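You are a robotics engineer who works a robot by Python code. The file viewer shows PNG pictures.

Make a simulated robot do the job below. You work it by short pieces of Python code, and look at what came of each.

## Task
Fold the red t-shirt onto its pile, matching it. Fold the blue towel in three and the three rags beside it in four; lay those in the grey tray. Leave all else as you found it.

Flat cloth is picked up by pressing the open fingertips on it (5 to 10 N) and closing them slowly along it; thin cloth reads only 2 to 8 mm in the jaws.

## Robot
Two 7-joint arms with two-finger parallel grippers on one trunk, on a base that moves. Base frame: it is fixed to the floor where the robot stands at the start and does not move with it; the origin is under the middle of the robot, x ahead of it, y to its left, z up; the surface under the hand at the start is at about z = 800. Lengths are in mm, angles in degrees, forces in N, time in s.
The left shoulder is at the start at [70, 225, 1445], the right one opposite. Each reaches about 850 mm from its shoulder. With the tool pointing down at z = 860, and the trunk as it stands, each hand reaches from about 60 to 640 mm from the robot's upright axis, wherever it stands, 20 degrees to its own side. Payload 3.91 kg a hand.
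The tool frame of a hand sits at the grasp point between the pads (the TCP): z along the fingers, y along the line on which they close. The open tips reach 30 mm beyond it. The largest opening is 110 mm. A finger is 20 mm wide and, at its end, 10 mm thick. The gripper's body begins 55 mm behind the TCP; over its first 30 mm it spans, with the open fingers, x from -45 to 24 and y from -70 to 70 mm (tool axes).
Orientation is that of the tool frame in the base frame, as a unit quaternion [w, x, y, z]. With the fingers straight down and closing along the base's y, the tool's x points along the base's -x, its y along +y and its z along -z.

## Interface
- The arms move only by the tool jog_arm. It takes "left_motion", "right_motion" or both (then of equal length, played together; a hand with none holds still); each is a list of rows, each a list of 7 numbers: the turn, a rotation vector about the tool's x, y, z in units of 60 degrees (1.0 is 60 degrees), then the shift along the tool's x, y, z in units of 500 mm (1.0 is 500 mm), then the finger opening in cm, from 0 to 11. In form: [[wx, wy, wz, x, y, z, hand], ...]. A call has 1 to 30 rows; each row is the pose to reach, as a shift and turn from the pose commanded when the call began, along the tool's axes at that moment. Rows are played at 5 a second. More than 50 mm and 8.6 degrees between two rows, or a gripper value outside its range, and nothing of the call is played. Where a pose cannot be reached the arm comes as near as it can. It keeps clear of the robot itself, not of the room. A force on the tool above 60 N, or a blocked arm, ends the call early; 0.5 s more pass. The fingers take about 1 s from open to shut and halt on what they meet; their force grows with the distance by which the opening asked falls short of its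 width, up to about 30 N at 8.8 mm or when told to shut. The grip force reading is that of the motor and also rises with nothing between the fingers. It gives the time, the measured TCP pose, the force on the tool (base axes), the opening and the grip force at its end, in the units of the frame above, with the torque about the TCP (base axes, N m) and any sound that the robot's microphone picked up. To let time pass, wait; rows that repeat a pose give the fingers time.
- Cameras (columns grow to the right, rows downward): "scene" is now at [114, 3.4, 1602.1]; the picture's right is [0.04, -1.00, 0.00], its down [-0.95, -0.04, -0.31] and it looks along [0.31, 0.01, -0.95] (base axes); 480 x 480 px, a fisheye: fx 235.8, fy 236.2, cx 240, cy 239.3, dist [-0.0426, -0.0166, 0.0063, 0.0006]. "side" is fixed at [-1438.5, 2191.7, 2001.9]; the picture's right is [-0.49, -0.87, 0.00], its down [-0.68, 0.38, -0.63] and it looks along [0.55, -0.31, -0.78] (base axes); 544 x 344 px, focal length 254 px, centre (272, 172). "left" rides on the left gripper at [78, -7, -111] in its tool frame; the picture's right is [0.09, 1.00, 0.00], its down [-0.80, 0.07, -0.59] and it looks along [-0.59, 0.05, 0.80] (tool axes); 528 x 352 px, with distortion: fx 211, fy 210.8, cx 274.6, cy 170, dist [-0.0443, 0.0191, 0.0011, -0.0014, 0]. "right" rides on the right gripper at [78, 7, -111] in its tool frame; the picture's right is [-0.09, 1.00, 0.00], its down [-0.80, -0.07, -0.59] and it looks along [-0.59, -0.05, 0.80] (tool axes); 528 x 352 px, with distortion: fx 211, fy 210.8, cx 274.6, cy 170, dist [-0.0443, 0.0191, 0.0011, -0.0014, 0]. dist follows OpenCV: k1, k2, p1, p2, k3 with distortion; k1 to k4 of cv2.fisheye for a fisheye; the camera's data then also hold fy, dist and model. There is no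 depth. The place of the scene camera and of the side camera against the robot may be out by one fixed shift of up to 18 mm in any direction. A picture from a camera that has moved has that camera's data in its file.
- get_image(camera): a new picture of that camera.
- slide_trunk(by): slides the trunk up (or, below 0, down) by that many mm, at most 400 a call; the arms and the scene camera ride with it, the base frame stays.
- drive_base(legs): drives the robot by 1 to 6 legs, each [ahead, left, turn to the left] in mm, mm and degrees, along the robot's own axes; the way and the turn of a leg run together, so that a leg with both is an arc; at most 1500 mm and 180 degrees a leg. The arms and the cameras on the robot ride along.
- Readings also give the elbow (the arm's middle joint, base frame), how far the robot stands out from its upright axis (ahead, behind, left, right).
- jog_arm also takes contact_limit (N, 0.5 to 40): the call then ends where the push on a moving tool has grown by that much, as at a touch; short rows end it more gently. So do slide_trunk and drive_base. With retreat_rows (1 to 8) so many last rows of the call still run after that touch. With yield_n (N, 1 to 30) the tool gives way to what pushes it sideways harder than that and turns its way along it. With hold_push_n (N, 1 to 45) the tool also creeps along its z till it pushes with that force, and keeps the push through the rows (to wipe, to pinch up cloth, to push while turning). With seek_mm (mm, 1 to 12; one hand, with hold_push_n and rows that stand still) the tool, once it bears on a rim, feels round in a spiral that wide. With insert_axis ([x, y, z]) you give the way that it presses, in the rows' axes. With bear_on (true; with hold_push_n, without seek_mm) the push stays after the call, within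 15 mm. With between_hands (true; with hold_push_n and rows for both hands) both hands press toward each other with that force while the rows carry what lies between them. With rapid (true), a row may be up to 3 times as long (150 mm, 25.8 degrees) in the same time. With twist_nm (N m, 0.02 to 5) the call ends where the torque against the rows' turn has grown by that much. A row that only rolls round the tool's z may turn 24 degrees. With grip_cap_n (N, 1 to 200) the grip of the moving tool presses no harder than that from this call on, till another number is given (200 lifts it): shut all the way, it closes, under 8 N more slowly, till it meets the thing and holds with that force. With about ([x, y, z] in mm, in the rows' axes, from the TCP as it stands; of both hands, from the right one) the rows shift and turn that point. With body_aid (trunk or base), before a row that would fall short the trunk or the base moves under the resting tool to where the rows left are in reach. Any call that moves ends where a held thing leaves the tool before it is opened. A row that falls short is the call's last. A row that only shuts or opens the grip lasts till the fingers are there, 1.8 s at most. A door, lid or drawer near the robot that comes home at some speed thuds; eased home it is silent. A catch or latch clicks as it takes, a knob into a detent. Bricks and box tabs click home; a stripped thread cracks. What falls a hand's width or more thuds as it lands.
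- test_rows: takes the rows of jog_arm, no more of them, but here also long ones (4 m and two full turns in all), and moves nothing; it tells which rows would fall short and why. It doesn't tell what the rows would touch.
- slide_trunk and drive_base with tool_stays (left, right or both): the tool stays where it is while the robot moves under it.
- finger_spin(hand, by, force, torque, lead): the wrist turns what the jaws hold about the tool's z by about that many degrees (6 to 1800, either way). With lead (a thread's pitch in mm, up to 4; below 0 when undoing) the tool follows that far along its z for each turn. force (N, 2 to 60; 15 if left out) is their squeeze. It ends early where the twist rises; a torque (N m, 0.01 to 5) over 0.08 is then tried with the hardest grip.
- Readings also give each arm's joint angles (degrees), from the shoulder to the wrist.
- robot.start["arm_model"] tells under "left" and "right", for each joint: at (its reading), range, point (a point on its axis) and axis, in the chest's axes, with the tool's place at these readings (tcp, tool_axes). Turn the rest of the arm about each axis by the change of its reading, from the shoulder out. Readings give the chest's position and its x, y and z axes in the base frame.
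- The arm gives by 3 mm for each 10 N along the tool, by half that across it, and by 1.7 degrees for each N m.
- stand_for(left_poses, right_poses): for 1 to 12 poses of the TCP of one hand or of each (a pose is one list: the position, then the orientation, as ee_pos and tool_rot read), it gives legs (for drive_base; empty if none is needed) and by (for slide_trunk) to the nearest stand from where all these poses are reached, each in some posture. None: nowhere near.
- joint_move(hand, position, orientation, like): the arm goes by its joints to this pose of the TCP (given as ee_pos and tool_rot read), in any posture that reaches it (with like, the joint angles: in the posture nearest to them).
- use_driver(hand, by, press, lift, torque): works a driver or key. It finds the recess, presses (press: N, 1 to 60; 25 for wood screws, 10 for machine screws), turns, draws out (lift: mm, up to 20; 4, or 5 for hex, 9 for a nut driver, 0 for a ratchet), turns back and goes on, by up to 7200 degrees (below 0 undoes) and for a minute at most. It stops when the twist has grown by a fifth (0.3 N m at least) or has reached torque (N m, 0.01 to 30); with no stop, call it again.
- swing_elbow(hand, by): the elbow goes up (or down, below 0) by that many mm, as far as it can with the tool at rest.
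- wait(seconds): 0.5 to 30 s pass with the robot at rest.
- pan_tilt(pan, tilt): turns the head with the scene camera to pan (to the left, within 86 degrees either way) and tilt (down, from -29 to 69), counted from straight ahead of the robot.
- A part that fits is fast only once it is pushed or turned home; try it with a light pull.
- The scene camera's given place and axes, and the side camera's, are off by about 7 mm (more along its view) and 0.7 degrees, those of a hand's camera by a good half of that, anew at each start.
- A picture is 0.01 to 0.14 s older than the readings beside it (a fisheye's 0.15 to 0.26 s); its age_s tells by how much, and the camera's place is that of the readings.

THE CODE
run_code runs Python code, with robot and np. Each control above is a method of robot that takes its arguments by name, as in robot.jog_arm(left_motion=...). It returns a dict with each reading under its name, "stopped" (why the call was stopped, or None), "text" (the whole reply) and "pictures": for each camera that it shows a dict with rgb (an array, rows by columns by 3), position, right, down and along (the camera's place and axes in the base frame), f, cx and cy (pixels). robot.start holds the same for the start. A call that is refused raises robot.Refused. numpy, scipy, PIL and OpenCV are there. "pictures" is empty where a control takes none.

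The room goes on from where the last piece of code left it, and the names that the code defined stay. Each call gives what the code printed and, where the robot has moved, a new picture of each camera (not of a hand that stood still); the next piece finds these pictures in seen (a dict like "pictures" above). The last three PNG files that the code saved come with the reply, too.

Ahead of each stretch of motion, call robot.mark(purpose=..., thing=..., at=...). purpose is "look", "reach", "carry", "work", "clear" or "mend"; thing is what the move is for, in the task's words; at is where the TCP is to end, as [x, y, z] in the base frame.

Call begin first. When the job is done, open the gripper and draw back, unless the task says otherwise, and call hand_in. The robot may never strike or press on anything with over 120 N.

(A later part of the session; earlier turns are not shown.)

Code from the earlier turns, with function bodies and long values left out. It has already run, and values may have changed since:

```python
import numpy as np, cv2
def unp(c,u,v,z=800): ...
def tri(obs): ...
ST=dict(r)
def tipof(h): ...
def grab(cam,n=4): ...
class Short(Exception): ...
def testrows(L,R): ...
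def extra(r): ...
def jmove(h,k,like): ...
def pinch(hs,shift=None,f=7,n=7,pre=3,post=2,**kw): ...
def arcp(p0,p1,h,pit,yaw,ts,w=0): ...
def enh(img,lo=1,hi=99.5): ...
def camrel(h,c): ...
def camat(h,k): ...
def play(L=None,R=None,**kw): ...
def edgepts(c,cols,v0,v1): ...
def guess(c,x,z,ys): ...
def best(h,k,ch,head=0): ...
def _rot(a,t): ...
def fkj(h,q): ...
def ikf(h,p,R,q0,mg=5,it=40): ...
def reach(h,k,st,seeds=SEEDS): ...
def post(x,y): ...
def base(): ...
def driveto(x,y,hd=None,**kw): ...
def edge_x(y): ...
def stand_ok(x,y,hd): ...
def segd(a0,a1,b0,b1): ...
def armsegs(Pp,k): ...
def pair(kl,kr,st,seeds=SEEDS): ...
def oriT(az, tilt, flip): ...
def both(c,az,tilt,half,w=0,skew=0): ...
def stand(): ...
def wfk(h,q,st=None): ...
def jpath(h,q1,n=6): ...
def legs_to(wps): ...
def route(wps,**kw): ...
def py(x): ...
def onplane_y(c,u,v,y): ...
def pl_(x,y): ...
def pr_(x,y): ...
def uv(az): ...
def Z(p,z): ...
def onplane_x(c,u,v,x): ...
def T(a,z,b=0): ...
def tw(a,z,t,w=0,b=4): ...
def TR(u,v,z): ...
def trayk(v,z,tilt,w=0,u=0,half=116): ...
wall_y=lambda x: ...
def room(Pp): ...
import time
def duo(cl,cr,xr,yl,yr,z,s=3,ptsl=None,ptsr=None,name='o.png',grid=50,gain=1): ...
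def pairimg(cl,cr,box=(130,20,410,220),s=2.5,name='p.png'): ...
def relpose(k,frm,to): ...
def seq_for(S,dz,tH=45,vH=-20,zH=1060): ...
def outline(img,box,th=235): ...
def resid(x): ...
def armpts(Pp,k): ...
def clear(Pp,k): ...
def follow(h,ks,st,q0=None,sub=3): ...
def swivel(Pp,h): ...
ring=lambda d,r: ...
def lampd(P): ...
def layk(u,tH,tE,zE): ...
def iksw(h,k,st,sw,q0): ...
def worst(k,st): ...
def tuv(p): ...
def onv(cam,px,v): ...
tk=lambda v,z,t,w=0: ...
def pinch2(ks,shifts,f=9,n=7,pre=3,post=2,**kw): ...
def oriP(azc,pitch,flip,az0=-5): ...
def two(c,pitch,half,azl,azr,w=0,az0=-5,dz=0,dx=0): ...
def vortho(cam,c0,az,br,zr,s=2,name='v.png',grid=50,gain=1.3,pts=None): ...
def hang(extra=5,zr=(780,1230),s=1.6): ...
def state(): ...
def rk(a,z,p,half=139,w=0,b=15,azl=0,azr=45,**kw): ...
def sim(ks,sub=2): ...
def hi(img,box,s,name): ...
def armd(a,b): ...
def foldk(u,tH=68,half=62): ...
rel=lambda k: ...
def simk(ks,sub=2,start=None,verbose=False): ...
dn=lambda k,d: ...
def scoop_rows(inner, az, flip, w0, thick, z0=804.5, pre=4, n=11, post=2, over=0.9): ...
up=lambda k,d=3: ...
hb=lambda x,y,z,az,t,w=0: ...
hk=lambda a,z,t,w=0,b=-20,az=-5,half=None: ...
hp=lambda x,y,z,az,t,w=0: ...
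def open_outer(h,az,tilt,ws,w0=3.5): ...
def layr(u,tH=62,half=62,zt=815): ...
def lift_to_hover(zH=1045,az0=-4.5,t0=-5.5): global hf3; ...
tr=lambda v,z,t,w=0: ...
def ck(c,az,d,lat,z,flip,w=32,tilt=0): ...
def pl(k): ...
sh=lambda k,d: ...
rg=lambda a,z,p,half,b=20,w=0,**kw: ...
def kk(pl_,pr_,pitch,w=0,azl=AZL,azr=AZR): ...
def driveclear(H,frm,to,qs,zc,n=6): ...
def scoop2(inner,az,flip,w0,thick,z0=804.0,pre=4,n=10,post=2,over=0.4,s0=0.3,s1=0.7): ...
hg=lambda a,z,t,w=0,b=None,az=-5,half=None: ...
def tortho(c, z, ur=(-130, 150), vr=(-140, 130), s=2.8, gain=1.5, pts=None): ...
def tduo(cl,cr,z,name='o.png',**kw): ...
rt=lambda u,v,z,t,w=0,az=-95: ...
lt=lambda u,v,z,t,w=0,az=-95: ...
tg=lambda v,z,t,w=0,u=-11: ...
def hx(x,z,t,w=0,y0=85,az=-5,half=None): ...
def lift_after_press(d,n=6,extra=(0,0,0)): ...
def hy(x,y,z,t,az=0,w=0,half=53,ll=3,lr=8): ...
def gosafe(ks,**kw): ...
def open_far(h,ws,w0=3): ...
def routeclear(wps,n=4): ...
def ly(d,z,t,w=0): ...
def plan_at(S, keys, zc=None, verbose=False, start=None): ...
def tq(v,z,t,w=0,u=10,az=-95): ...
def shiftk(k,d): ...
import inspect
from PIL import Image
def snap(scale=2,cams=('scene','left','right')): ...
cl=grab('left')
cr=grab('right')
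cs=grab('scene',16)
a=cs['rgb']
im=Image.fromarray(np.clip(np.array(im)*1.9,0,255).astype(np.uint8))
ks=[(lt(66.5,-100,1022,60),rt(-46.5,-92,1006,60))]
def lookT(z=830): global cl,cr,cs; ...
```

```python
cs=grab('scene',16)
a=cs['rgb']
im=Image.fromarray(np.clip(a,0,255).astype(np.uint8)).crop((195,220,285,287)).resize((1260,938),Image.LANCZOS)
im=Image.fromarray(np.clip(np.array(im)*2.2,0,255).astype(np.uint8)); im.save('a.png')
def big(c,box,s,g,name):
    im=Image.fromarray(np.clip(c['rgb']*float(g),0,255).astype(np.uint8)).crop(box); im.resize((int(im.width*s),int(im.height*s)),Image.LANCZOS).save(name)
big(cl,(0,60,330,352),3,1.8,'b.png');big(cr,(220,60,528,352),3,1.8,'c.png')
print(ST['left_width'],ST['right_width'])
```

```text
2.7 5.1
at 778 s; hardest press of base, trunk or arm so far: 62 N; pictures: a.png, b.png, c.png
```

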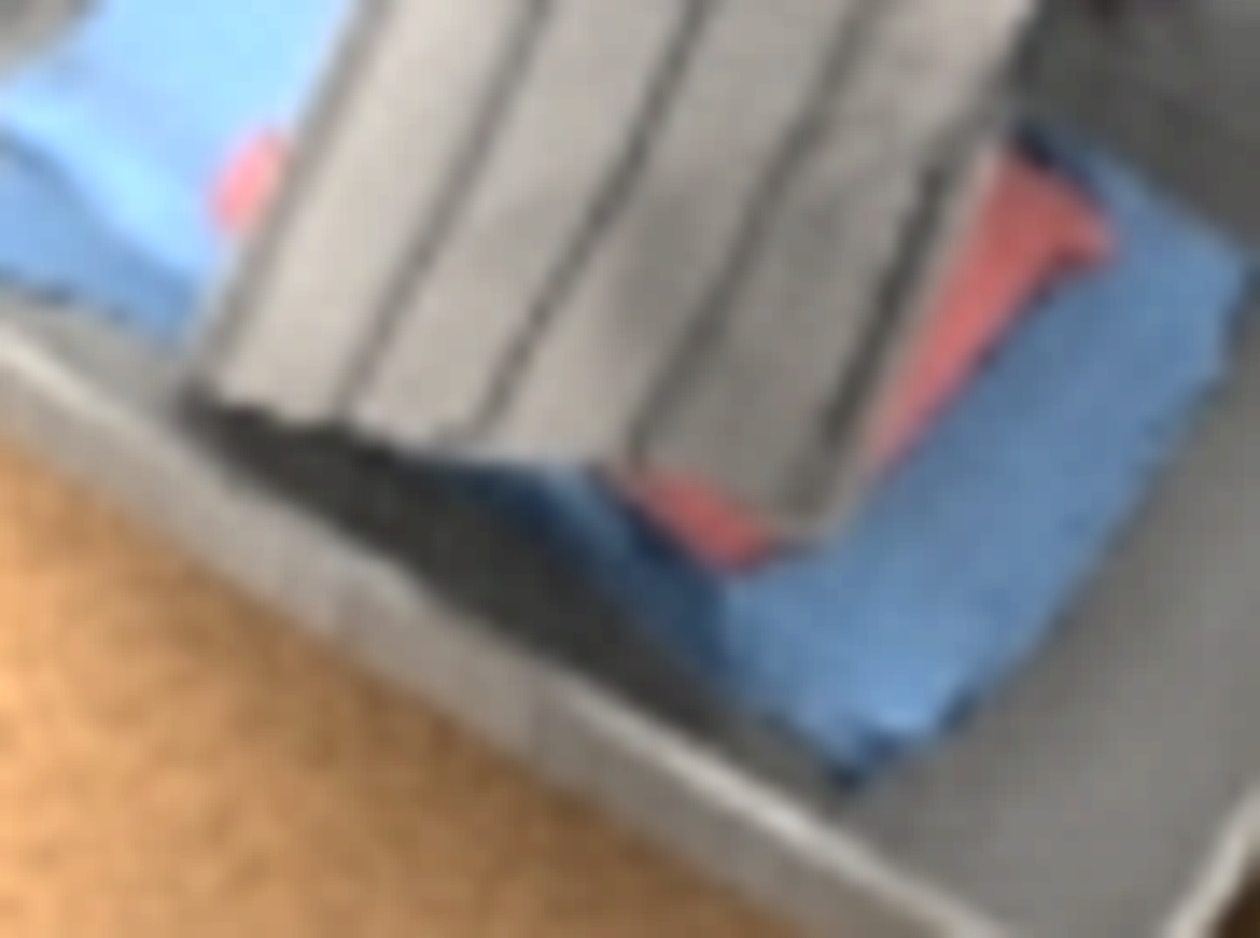

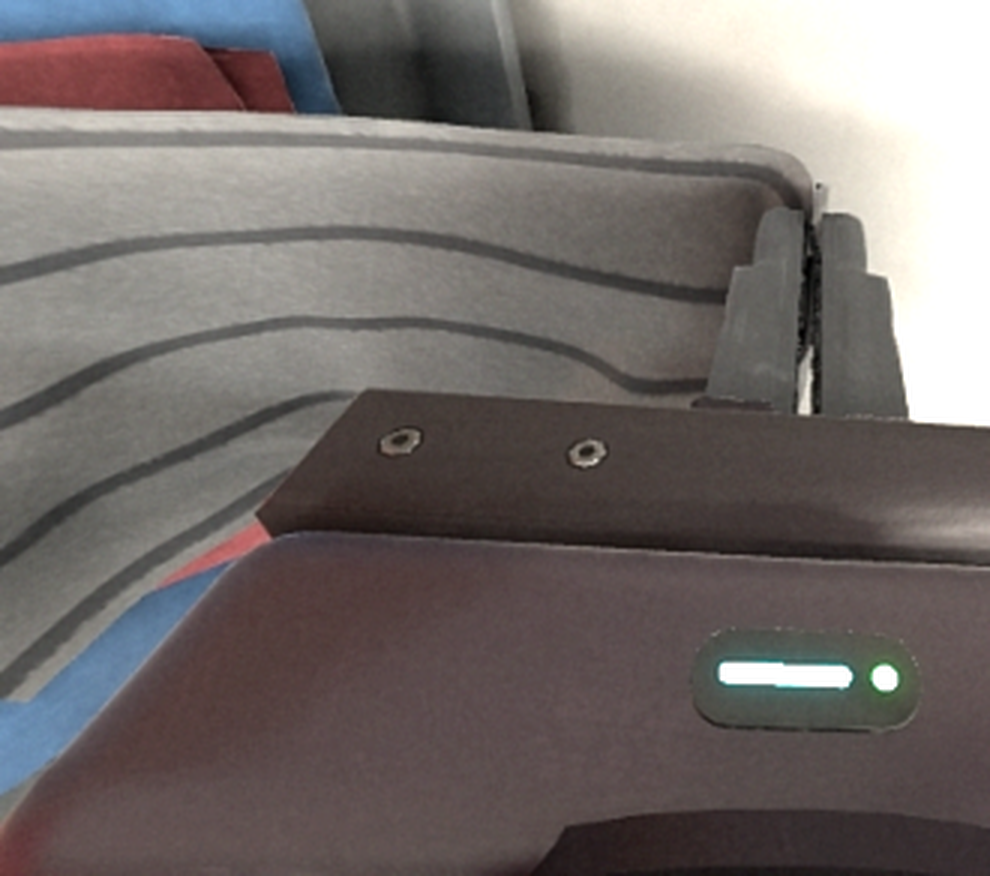

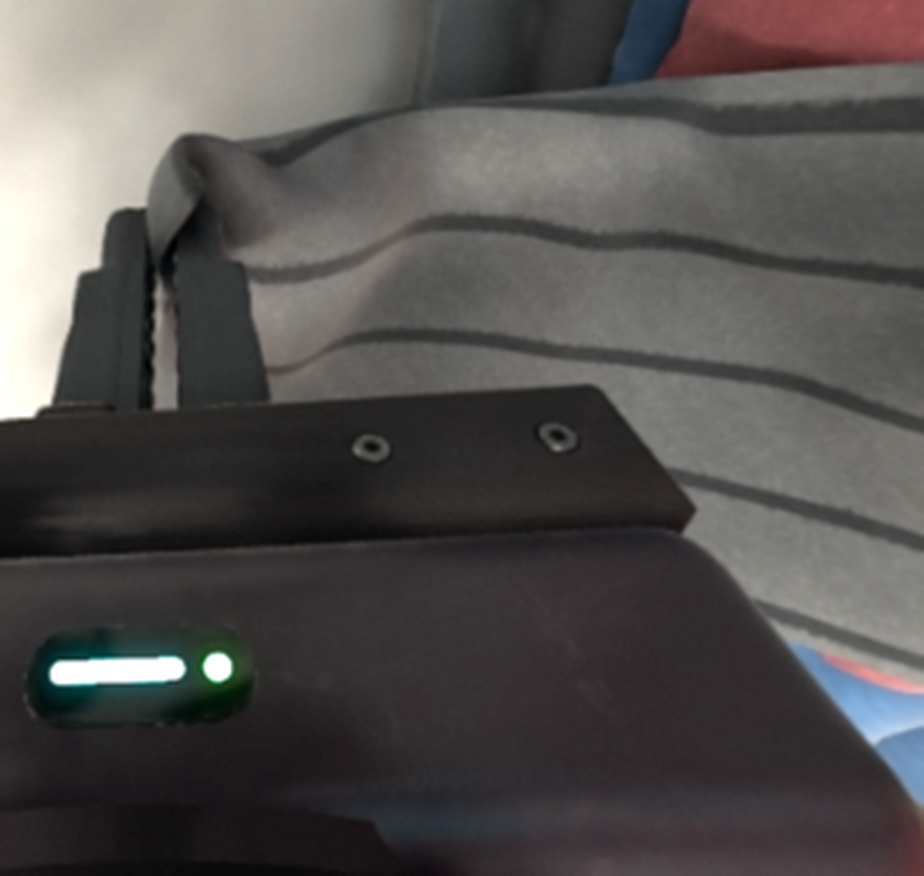

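```python
ks=[(lt(64,-108,1028,60),rt(-44,-92,1004,60))]
simk(ks)
gosafe(ks,step=15)
lookT()
```

```text
every row is in reach
left err 0.1 clear [220.  68. 155.] q4 49 end [ 45.   1. -27.  49. -24. -24. -69.] [ 401.  -61. 1164.]
right err 0.1 clear [ 99.  84. 212.] q4 47 end [  82.   -6. -121.   47.  -65.  -46.   94.] [  86. -310. 1312.]
arms 108
stopped None
[-4.3, 2.4, -1.2] [4.7, 1.2, 2.5] [  63.7 -107.6 1027.7] [ -44.   -92.2 1004.5]
at 780 s; hardest press of base, trunk or arm so far: 62 N; pictures: scene, left, side, a.png
```

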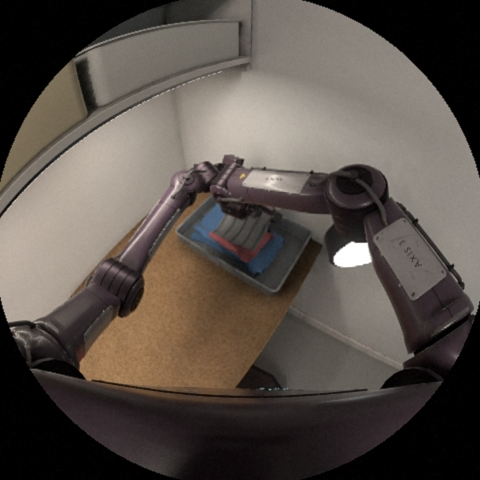

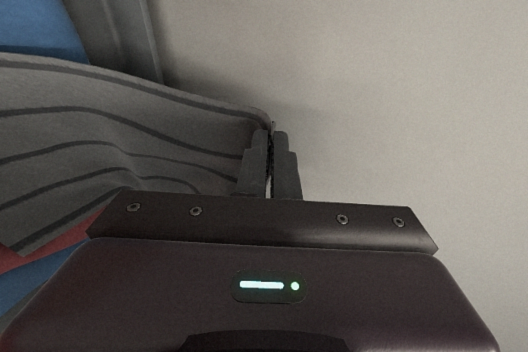

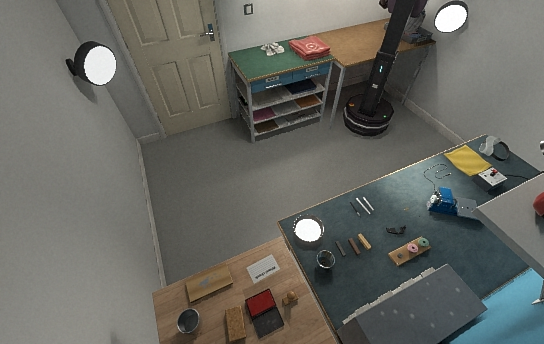

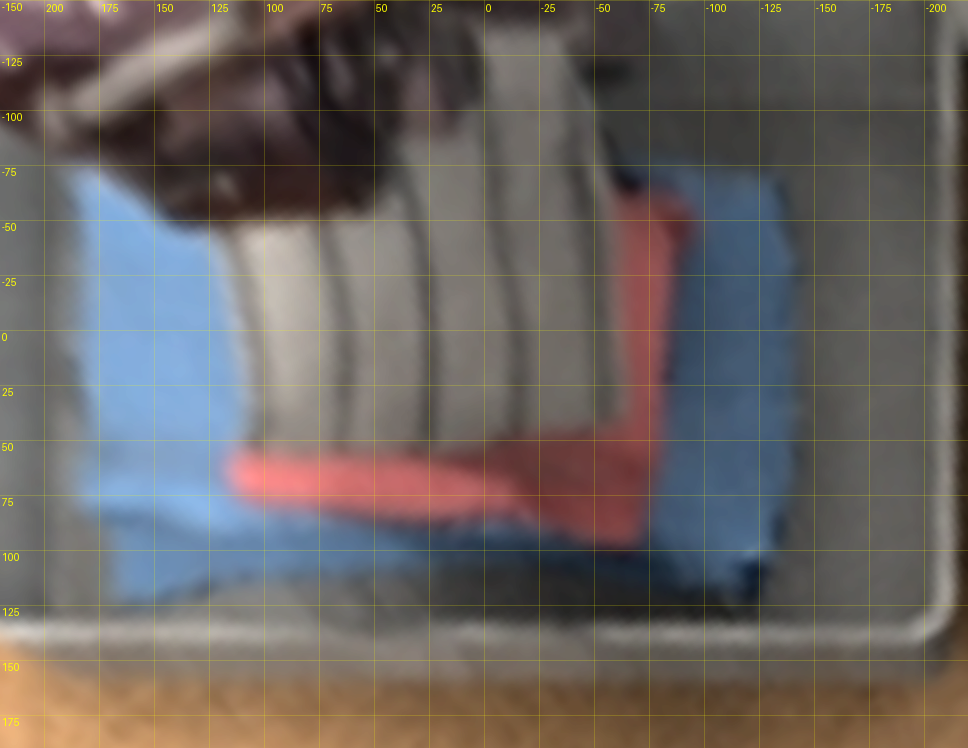

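```python
tduo(cl,cr,835,name='b.png',ur=(-150,150),vr=(-140,160),s=2.2)
big(cl,(0,0,330,352),2.6,1.8,'a.png');big(cr,(220,0,528,352),2.6,1.8,'c.png')
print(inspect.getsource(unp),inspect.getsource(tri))
```

```text
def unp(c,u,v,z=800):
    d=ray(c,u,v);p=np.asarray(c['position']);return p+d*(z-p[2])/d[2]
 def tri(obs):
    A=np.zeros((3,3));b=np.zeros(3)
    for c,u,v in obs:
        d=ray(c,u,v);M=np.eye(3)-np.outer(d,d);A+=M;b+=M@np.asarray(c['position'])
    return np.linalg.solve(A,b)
at 780 s; hardest press of base, trunk or arm so far: 62 N; pictures: b.png, a.png, c.png
```

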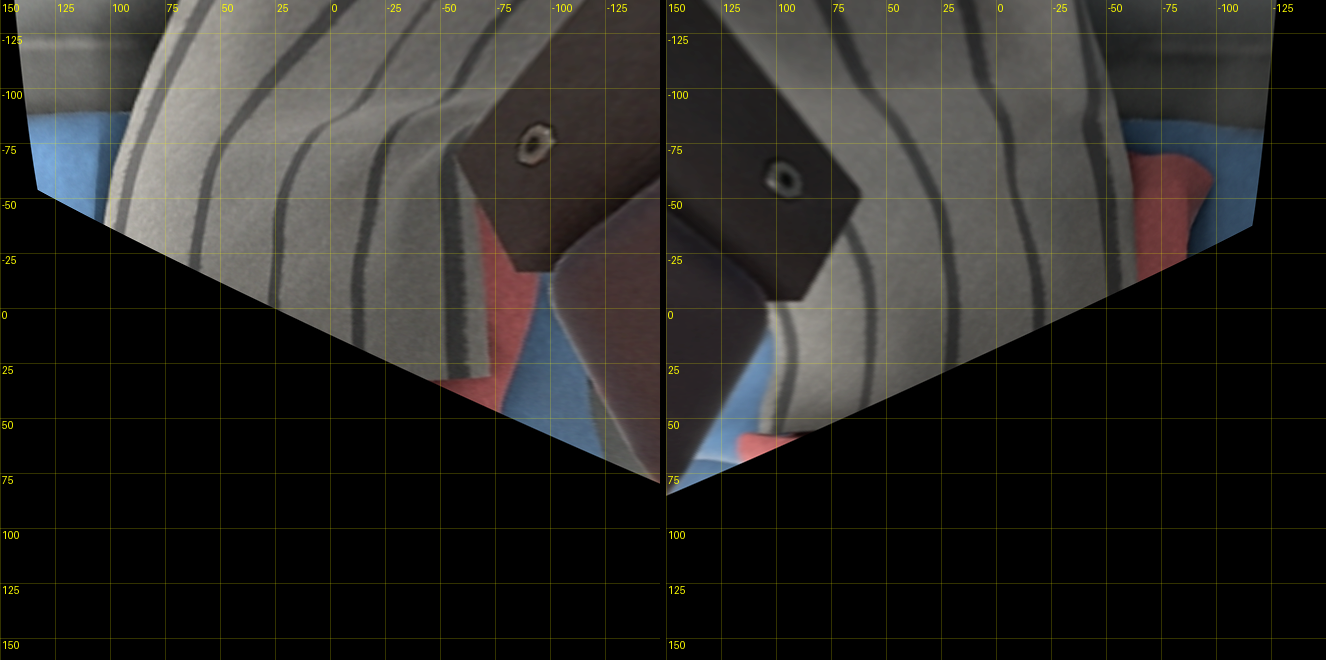

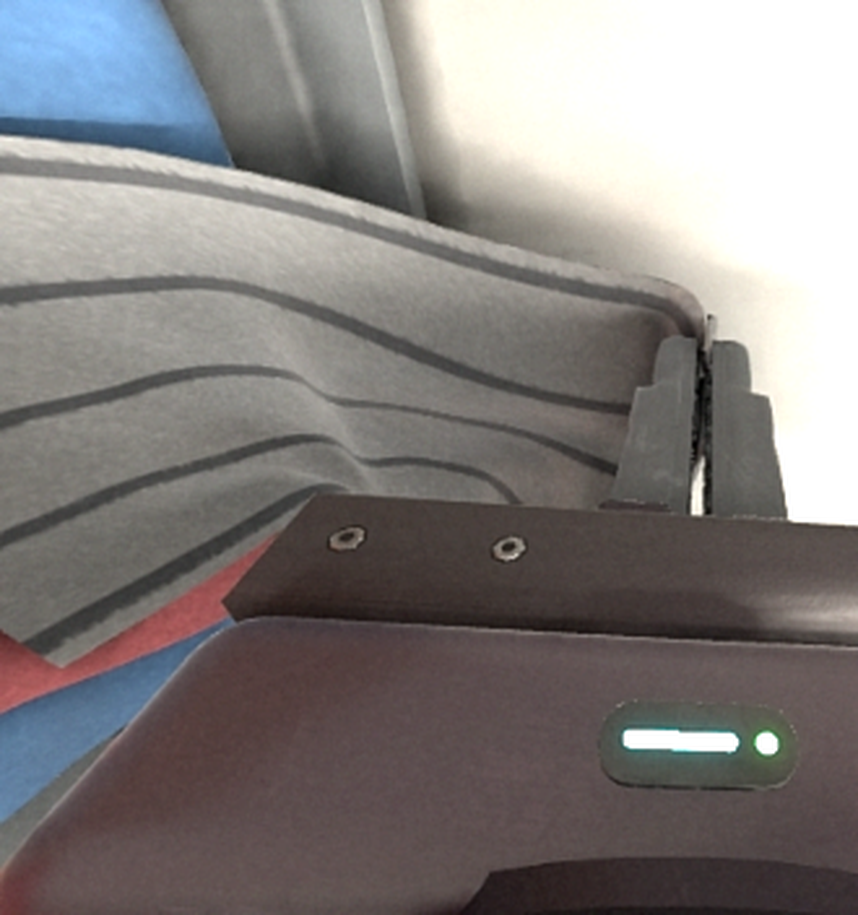

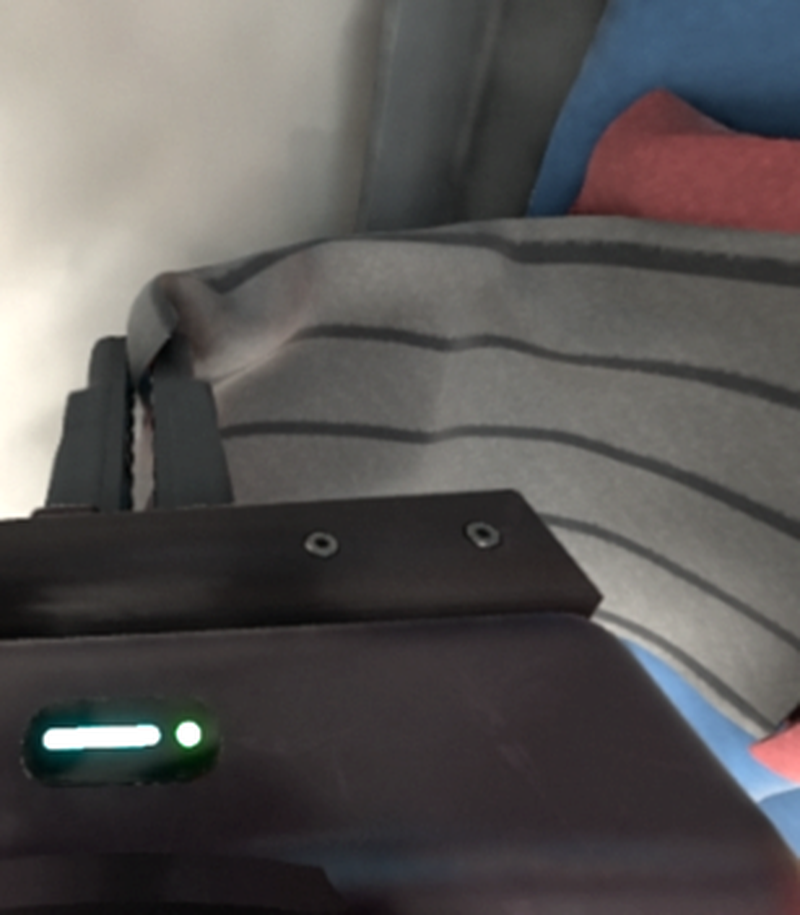

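```python
def tp(ul,vl,zl,ur,vr,zr,t,az=-95,w=0): return (lt(ul,vl,zl,t,w,az),rt(ur,vr,zr,t,w,az))
ks=[tp(69,-114,978,-43,-114,965,60,-94),tp(71,-118,942,-41,-126,928,60,-92),tp(72,-72,930,-40,-88,920,52,-91),tp(73,-28,906,-39,-50,900,42,-90)]
simk(ks,verbose=True)
simk(ks+[tp(73,3,876,-39,-25,872,30,-90),tp(73,19,848,-39,-12,845,20,-90)])
```

```text
every row is in reach
left err 2.2 clear [220.  58. 137.] q4 22 end [ 49.  13. -59.  50. -28. -24. -35.] [ 452.  -42. 1180.]
     [ 45.   1. -27.  49. -24. -24. -69.] [ 401.  -60. 1164.] [220.  68. 155.]
     [ 47.  -2. -28.  35. -20. -15. -73.] [ 390.  -76. 1175.] [229.  62. 156.]
     [ 56.  -2. -61.  22. -11.  -1. -43.] [ 392.  -98. 1204.] [236.  58. 149.]
     [ 51.   9. -60.  43. -18. -15. -40.] [ 437.  -57. 1184.] [249.  95. 140.]
     [ 49.  13. -59.  50. -28. -24. -35.] [ 452.  -42. 1180.] [256. 126. 137.]
right err 0.1 clear [ 73.  50. 214.] q4 26 end [  75.   -6. -121.   43.  -54.  -31.   83.] [  80. -305. 1279.]
     [  82.   -6. -121.   47.  -65.  -47.   94.] [  85. -310. 1312.] [ 98.  84. 214.]
     [  77.   -8. -125.   37.  -55.  -43.   86.] [  90. -298. 1285.] [ 85.  62. 254.]
     [  70.  -11. -129.   27.  -46.  -40.   79.] [  95. -280. 1254.] [ 78.  50. 292.]
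     [  75.   -8. -125.   39.  -52.  -37.   84.] [  86. -298. 1275.] [ 76.  79. 274.]
     [  75.   -6. -121.   43.  -54.  -31.   83.] [  80. -305. 1279.] [ 73. 104. 266.]
arms 108
every row is in reach
left err 2.2 clear [220.  58. 136.] q4 22 end [ 56.  -0. -48.  22. -42. -34. -45.] [ 404.  -94. 1207.]
right err 0.5 clear [ 71.  50. 214.] q4 22 end [  70.  -14. -129.   22.  -53.    2.   79.] [ 106. -270. 1256.]
arms 108
at 780 s; hardest press of base, trunk or arm so far: 62 N; pictures: scene, side
```

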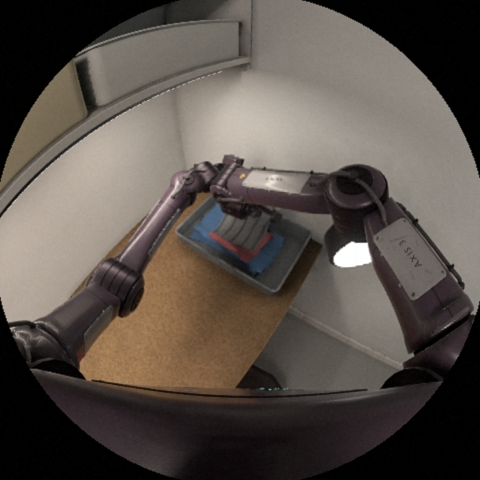

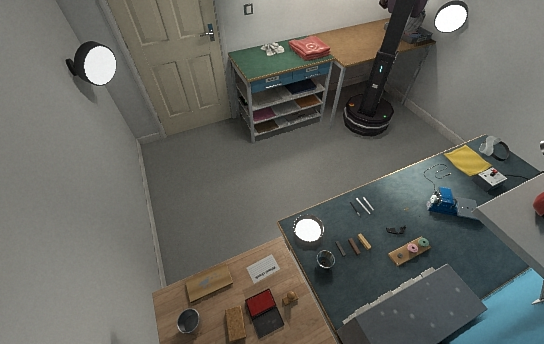

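```python
ks=[tp(69,-112,980,-43,-110,968,60,-94),tp(71,-110,944,-41,-120,932,58,-92)]
robot.mark(purpose='work',thing='grey rag',at=[float(x) for x in ks[-1][0][0]])
gosafe(ks,step=22)
lookT()
big(cl,(0,0,330,352),2.6,1.8,'b.png');big(cr,(200,0,528,352),2.6,1.8,'c.png')
```

```text
stopped None
[-5.2, 0.9, -0.6] [5.5, 3.8, 2.0] [  70.8 -112.   944.3] [ -40.4 -119.4  931.9]
at 782 s; hardest press of base, trunk or arm so far: 62 N; pictures: scene, right, left, side, a.png, b.png, c.png
```

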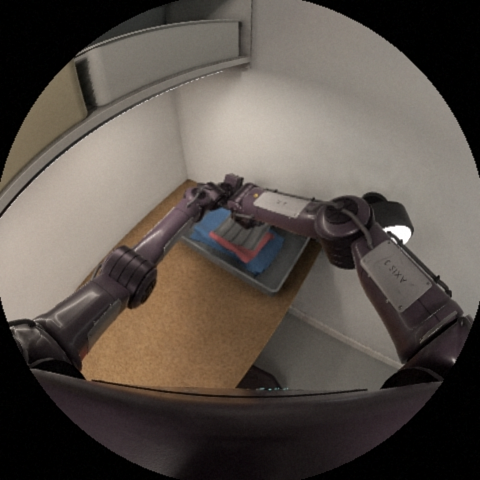

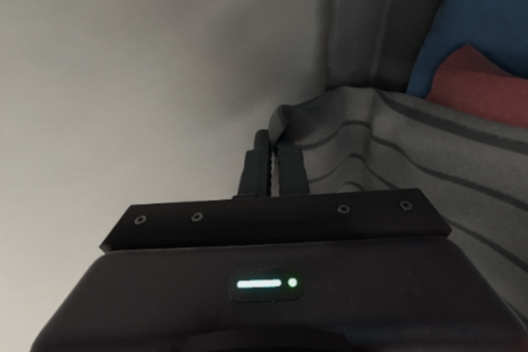

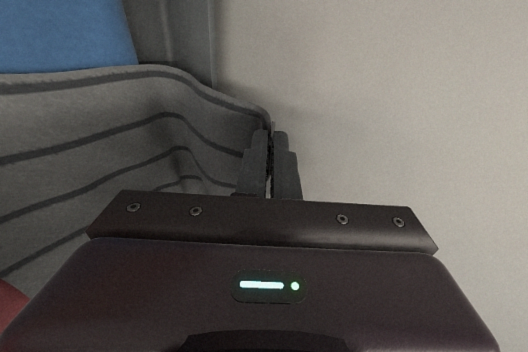

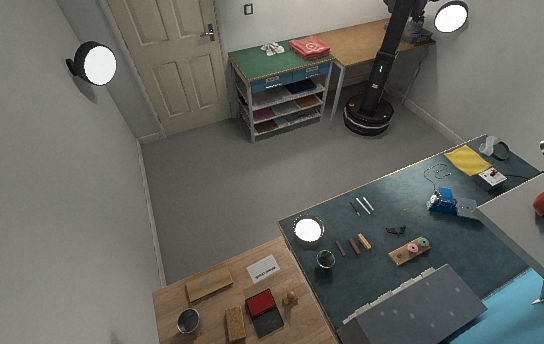

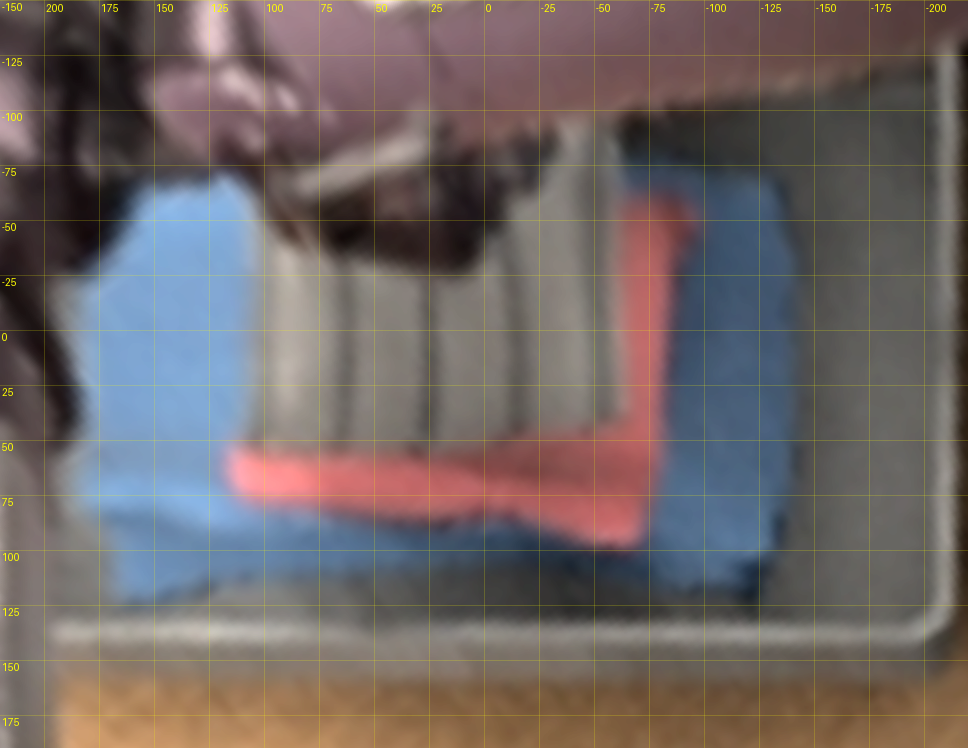

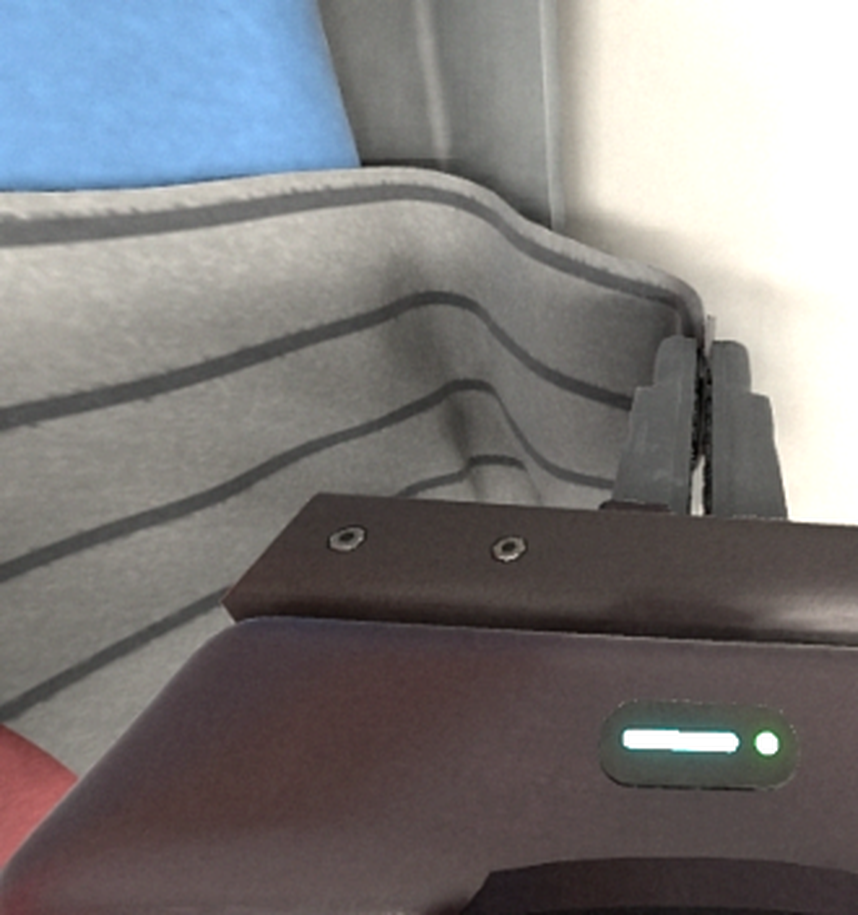

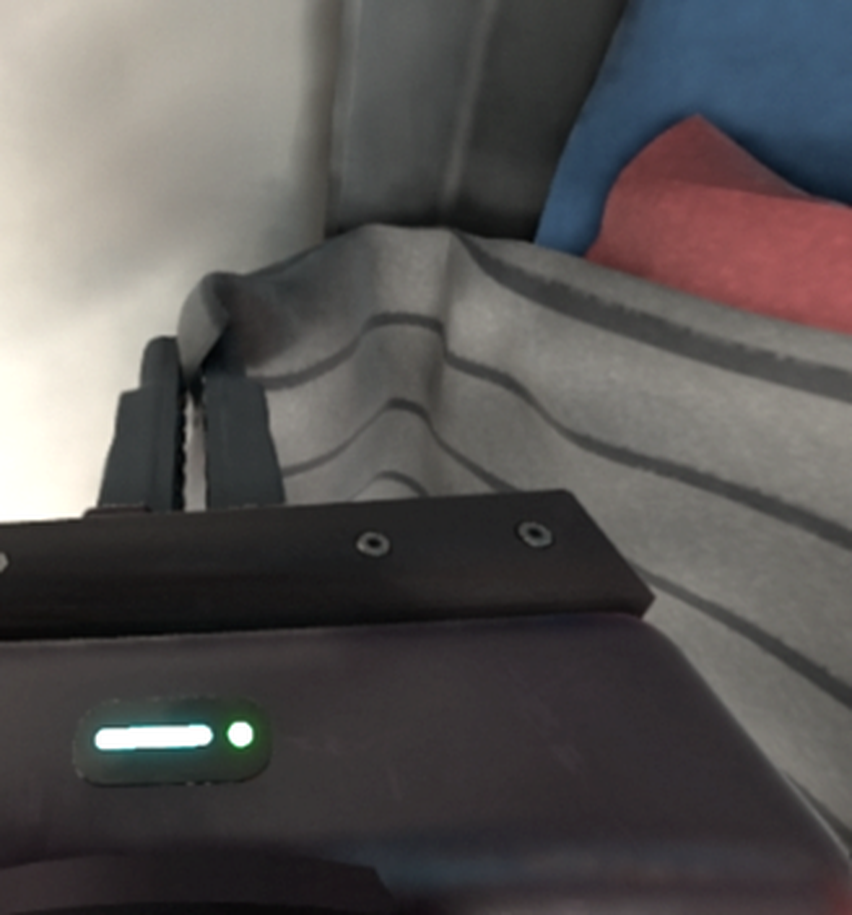

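```python
ks=[tp(72,-70,932,-40,-82,922,52,-91),tp(73,-30,908,-39,-48,902,42,-90),tp(73,-3,882,-39,-26,878,32,-90)]
gosafe(ks,step=24)
lookT()
tduo(cl,cr,838,name='b.png',ur=(-130,150),vr=(-150,130),s=2.4)
```

```text
stopped None
[-5.0, -1.1, -1.1] [4.2, 3.5, 1.4] [ 72.3  -2.1 883.1] [-37.9 -24.5 878.4]
at 784 s; hardest press of base, trunk or arm so far: 62 N; pictures: scene, right, left, side, a.png, b.png
```

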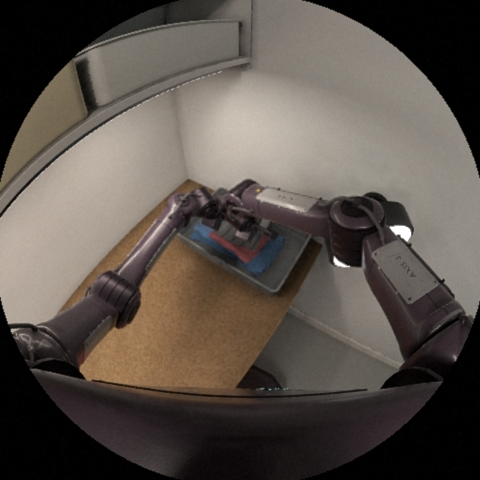

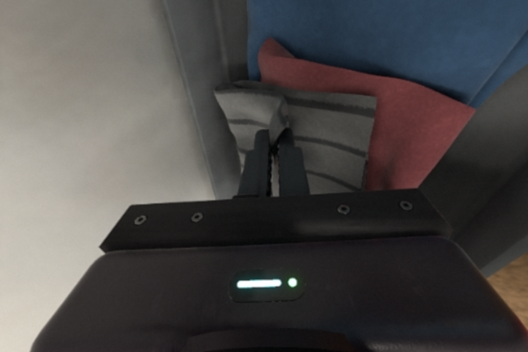

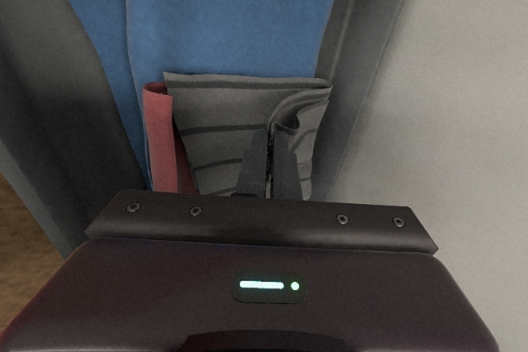

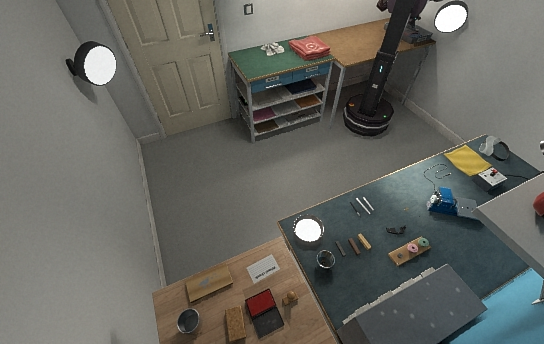

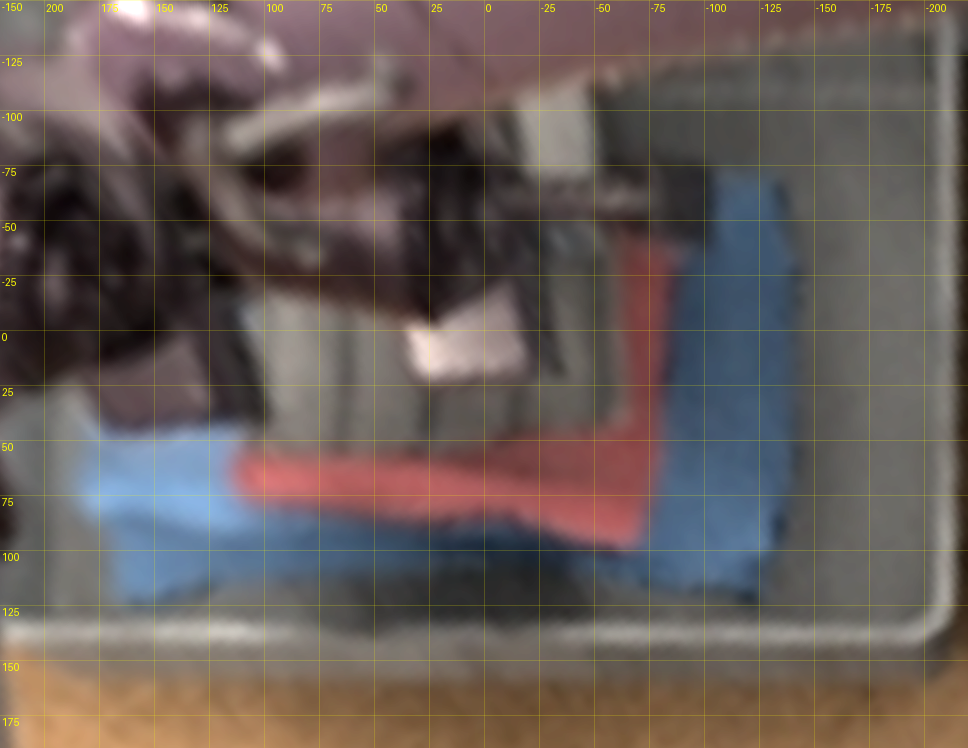

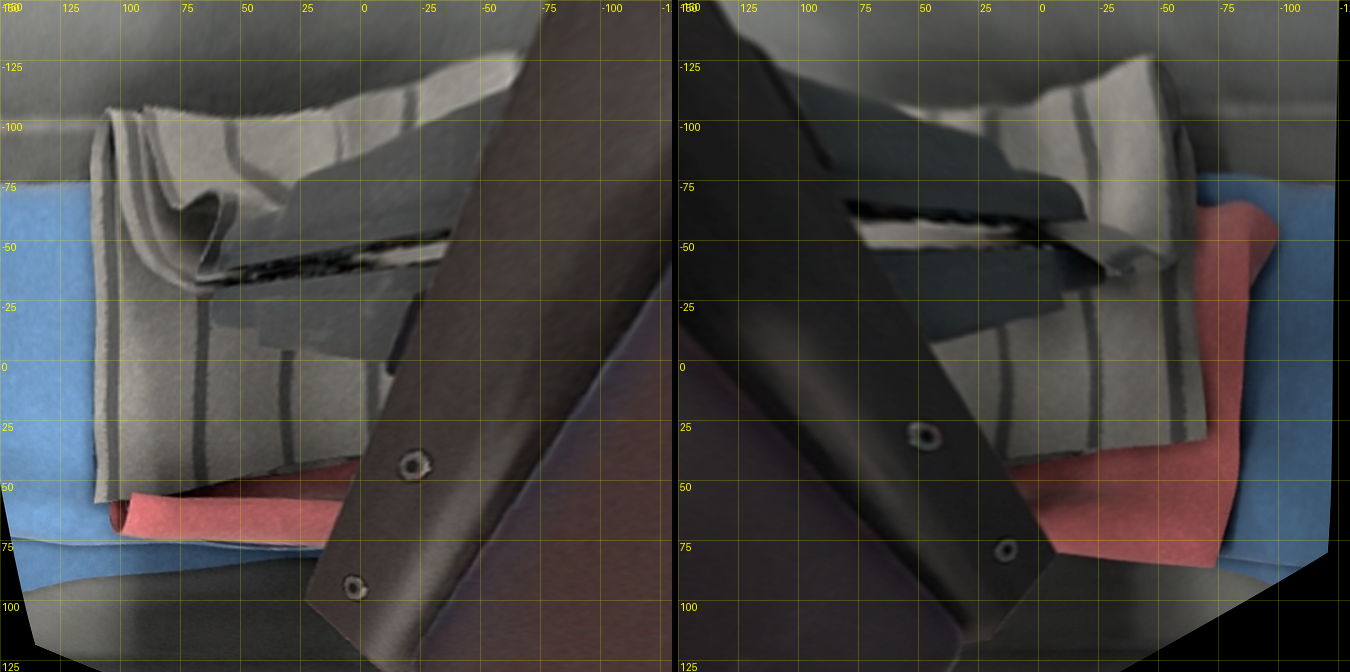

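```python
cl=grab('left',8);cr=grab('right',8)
big(cl,(130,50,370,215),5,2.0,'b.png');big(cr,(190,30,430,215),5,2.2,'c.png')
print(ST['left_width'],ST['right_width'])
```

```text
2.7 5.1
at 784 s; hardest press of base, trunk or arm so far: 62 N; pictures: b.png, c.png
```

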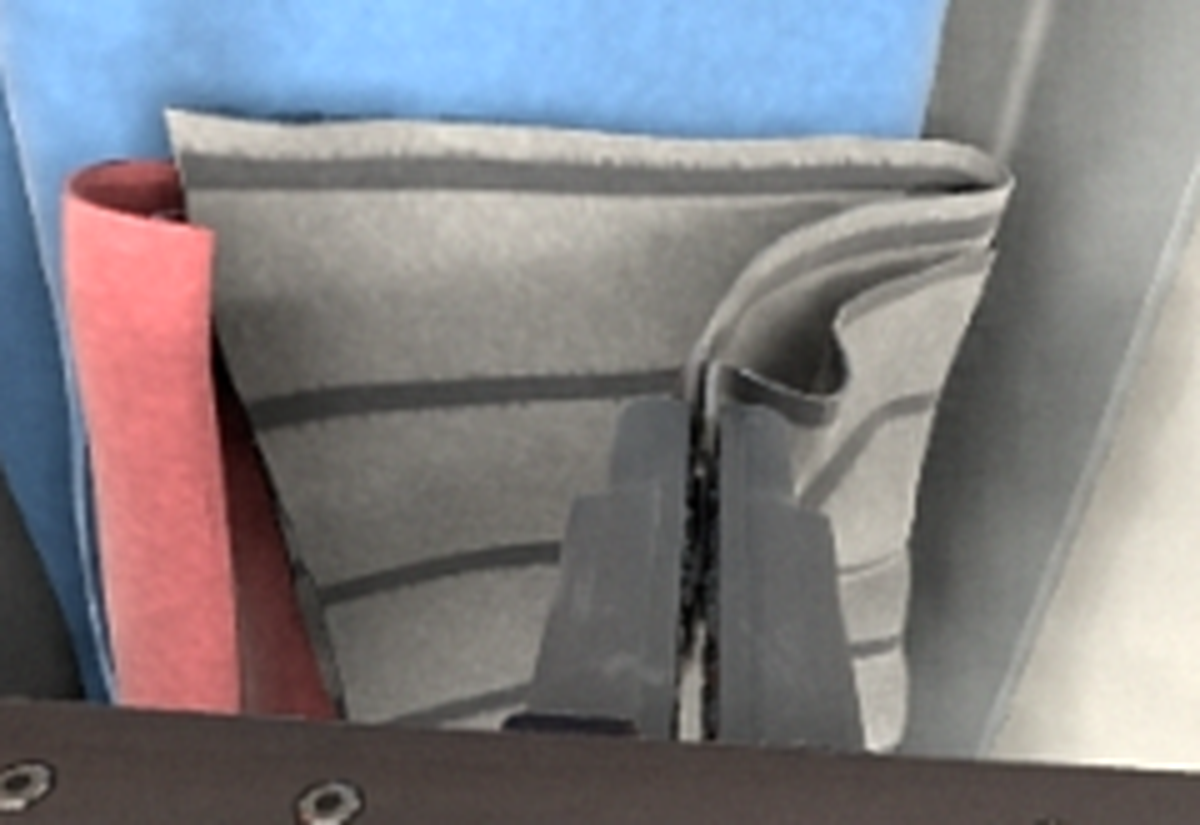

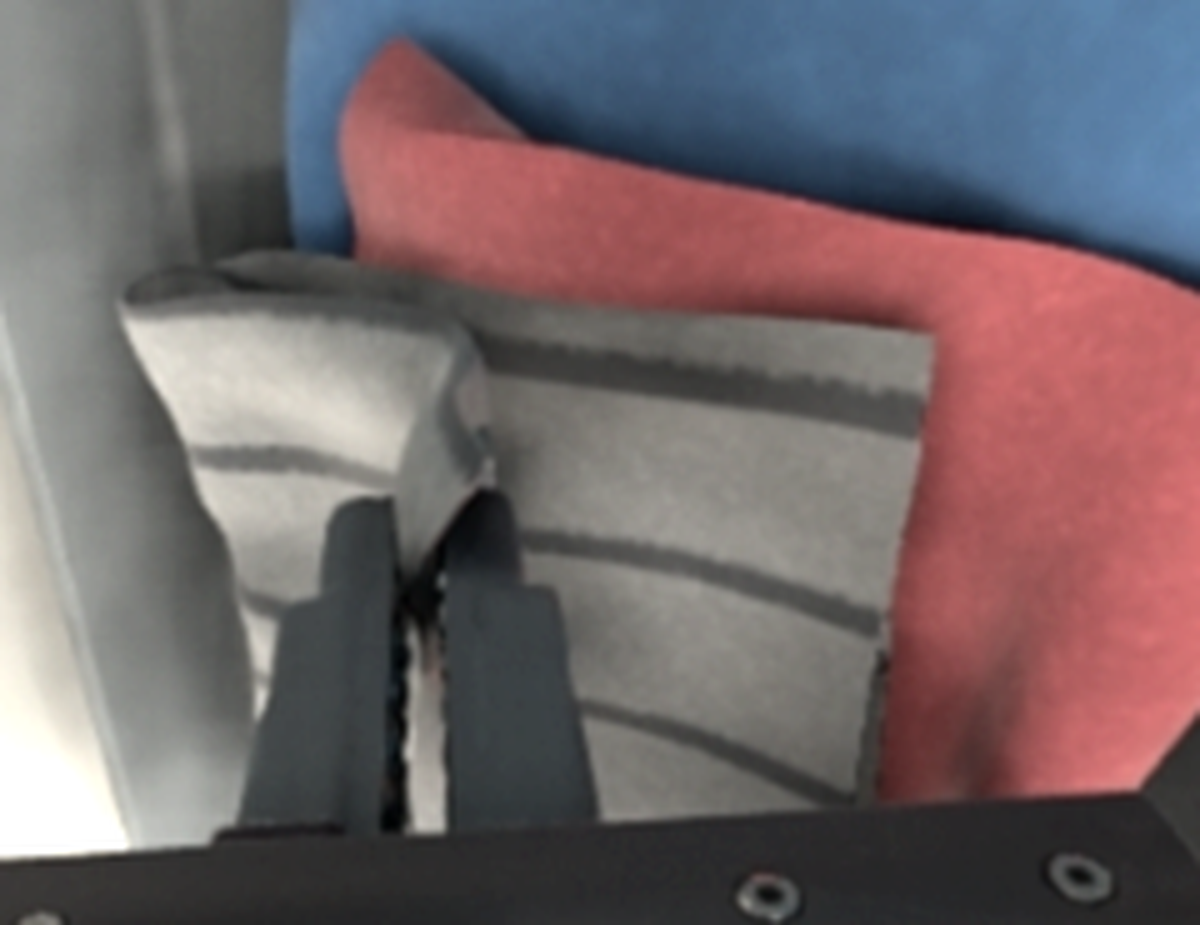

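```python
import os,glob
print(os.getcwd())
for f in sorted(glob.glob('*.png'),key=os.path.getmtime): print(f,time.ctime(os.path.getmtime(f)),Image.open(f).size)
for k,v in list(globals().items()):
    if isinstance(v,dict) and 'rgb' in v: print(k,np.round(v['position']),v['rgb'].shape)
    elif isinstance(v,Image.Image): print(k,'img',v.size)
```

```text
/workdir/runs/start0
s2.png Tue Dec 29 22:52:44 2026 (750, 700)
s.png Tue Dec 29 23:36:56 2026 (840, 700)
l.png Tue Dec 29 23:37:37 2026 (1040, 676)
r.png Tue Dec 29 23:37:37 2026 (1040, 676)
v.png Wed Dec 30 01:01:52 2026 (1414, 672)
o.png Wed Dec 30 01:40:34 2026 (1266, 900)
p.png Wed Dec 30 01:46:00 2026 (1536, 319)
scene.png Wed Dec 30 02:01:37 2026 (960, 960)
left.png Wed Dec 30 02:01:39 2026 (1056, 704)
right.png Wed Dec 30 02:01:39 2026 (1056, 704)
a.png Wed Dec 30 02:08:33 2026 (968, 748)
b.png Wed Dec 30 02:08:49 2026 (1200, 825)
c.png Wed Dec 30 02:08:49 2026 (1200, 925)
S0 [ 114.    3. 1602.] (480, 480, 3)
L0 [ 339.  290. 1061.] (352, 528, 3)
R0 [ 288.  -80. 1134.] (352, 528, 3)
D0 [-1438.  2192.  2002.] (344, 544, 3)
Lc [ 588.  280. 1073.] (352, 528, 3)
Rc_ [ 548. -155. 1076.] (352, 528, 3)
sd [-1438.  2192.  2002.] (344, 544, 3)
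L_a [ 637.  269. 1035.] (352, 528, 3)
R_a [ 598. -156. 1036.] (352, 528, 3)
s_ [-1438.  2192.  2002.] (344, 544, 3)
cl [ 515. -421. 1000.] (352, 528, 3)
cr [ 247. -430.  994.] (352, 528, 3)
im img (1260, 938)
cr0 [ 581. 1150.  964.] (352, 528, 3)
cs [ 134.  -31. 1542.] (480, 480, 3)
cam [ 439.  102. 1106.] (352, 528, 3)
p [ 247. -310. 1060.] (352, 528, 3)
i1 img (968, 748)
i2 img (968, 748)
at 784 s; hardest press of base, trunk or arm so far: 62 N; pictures: none, as the robot has not moved
```

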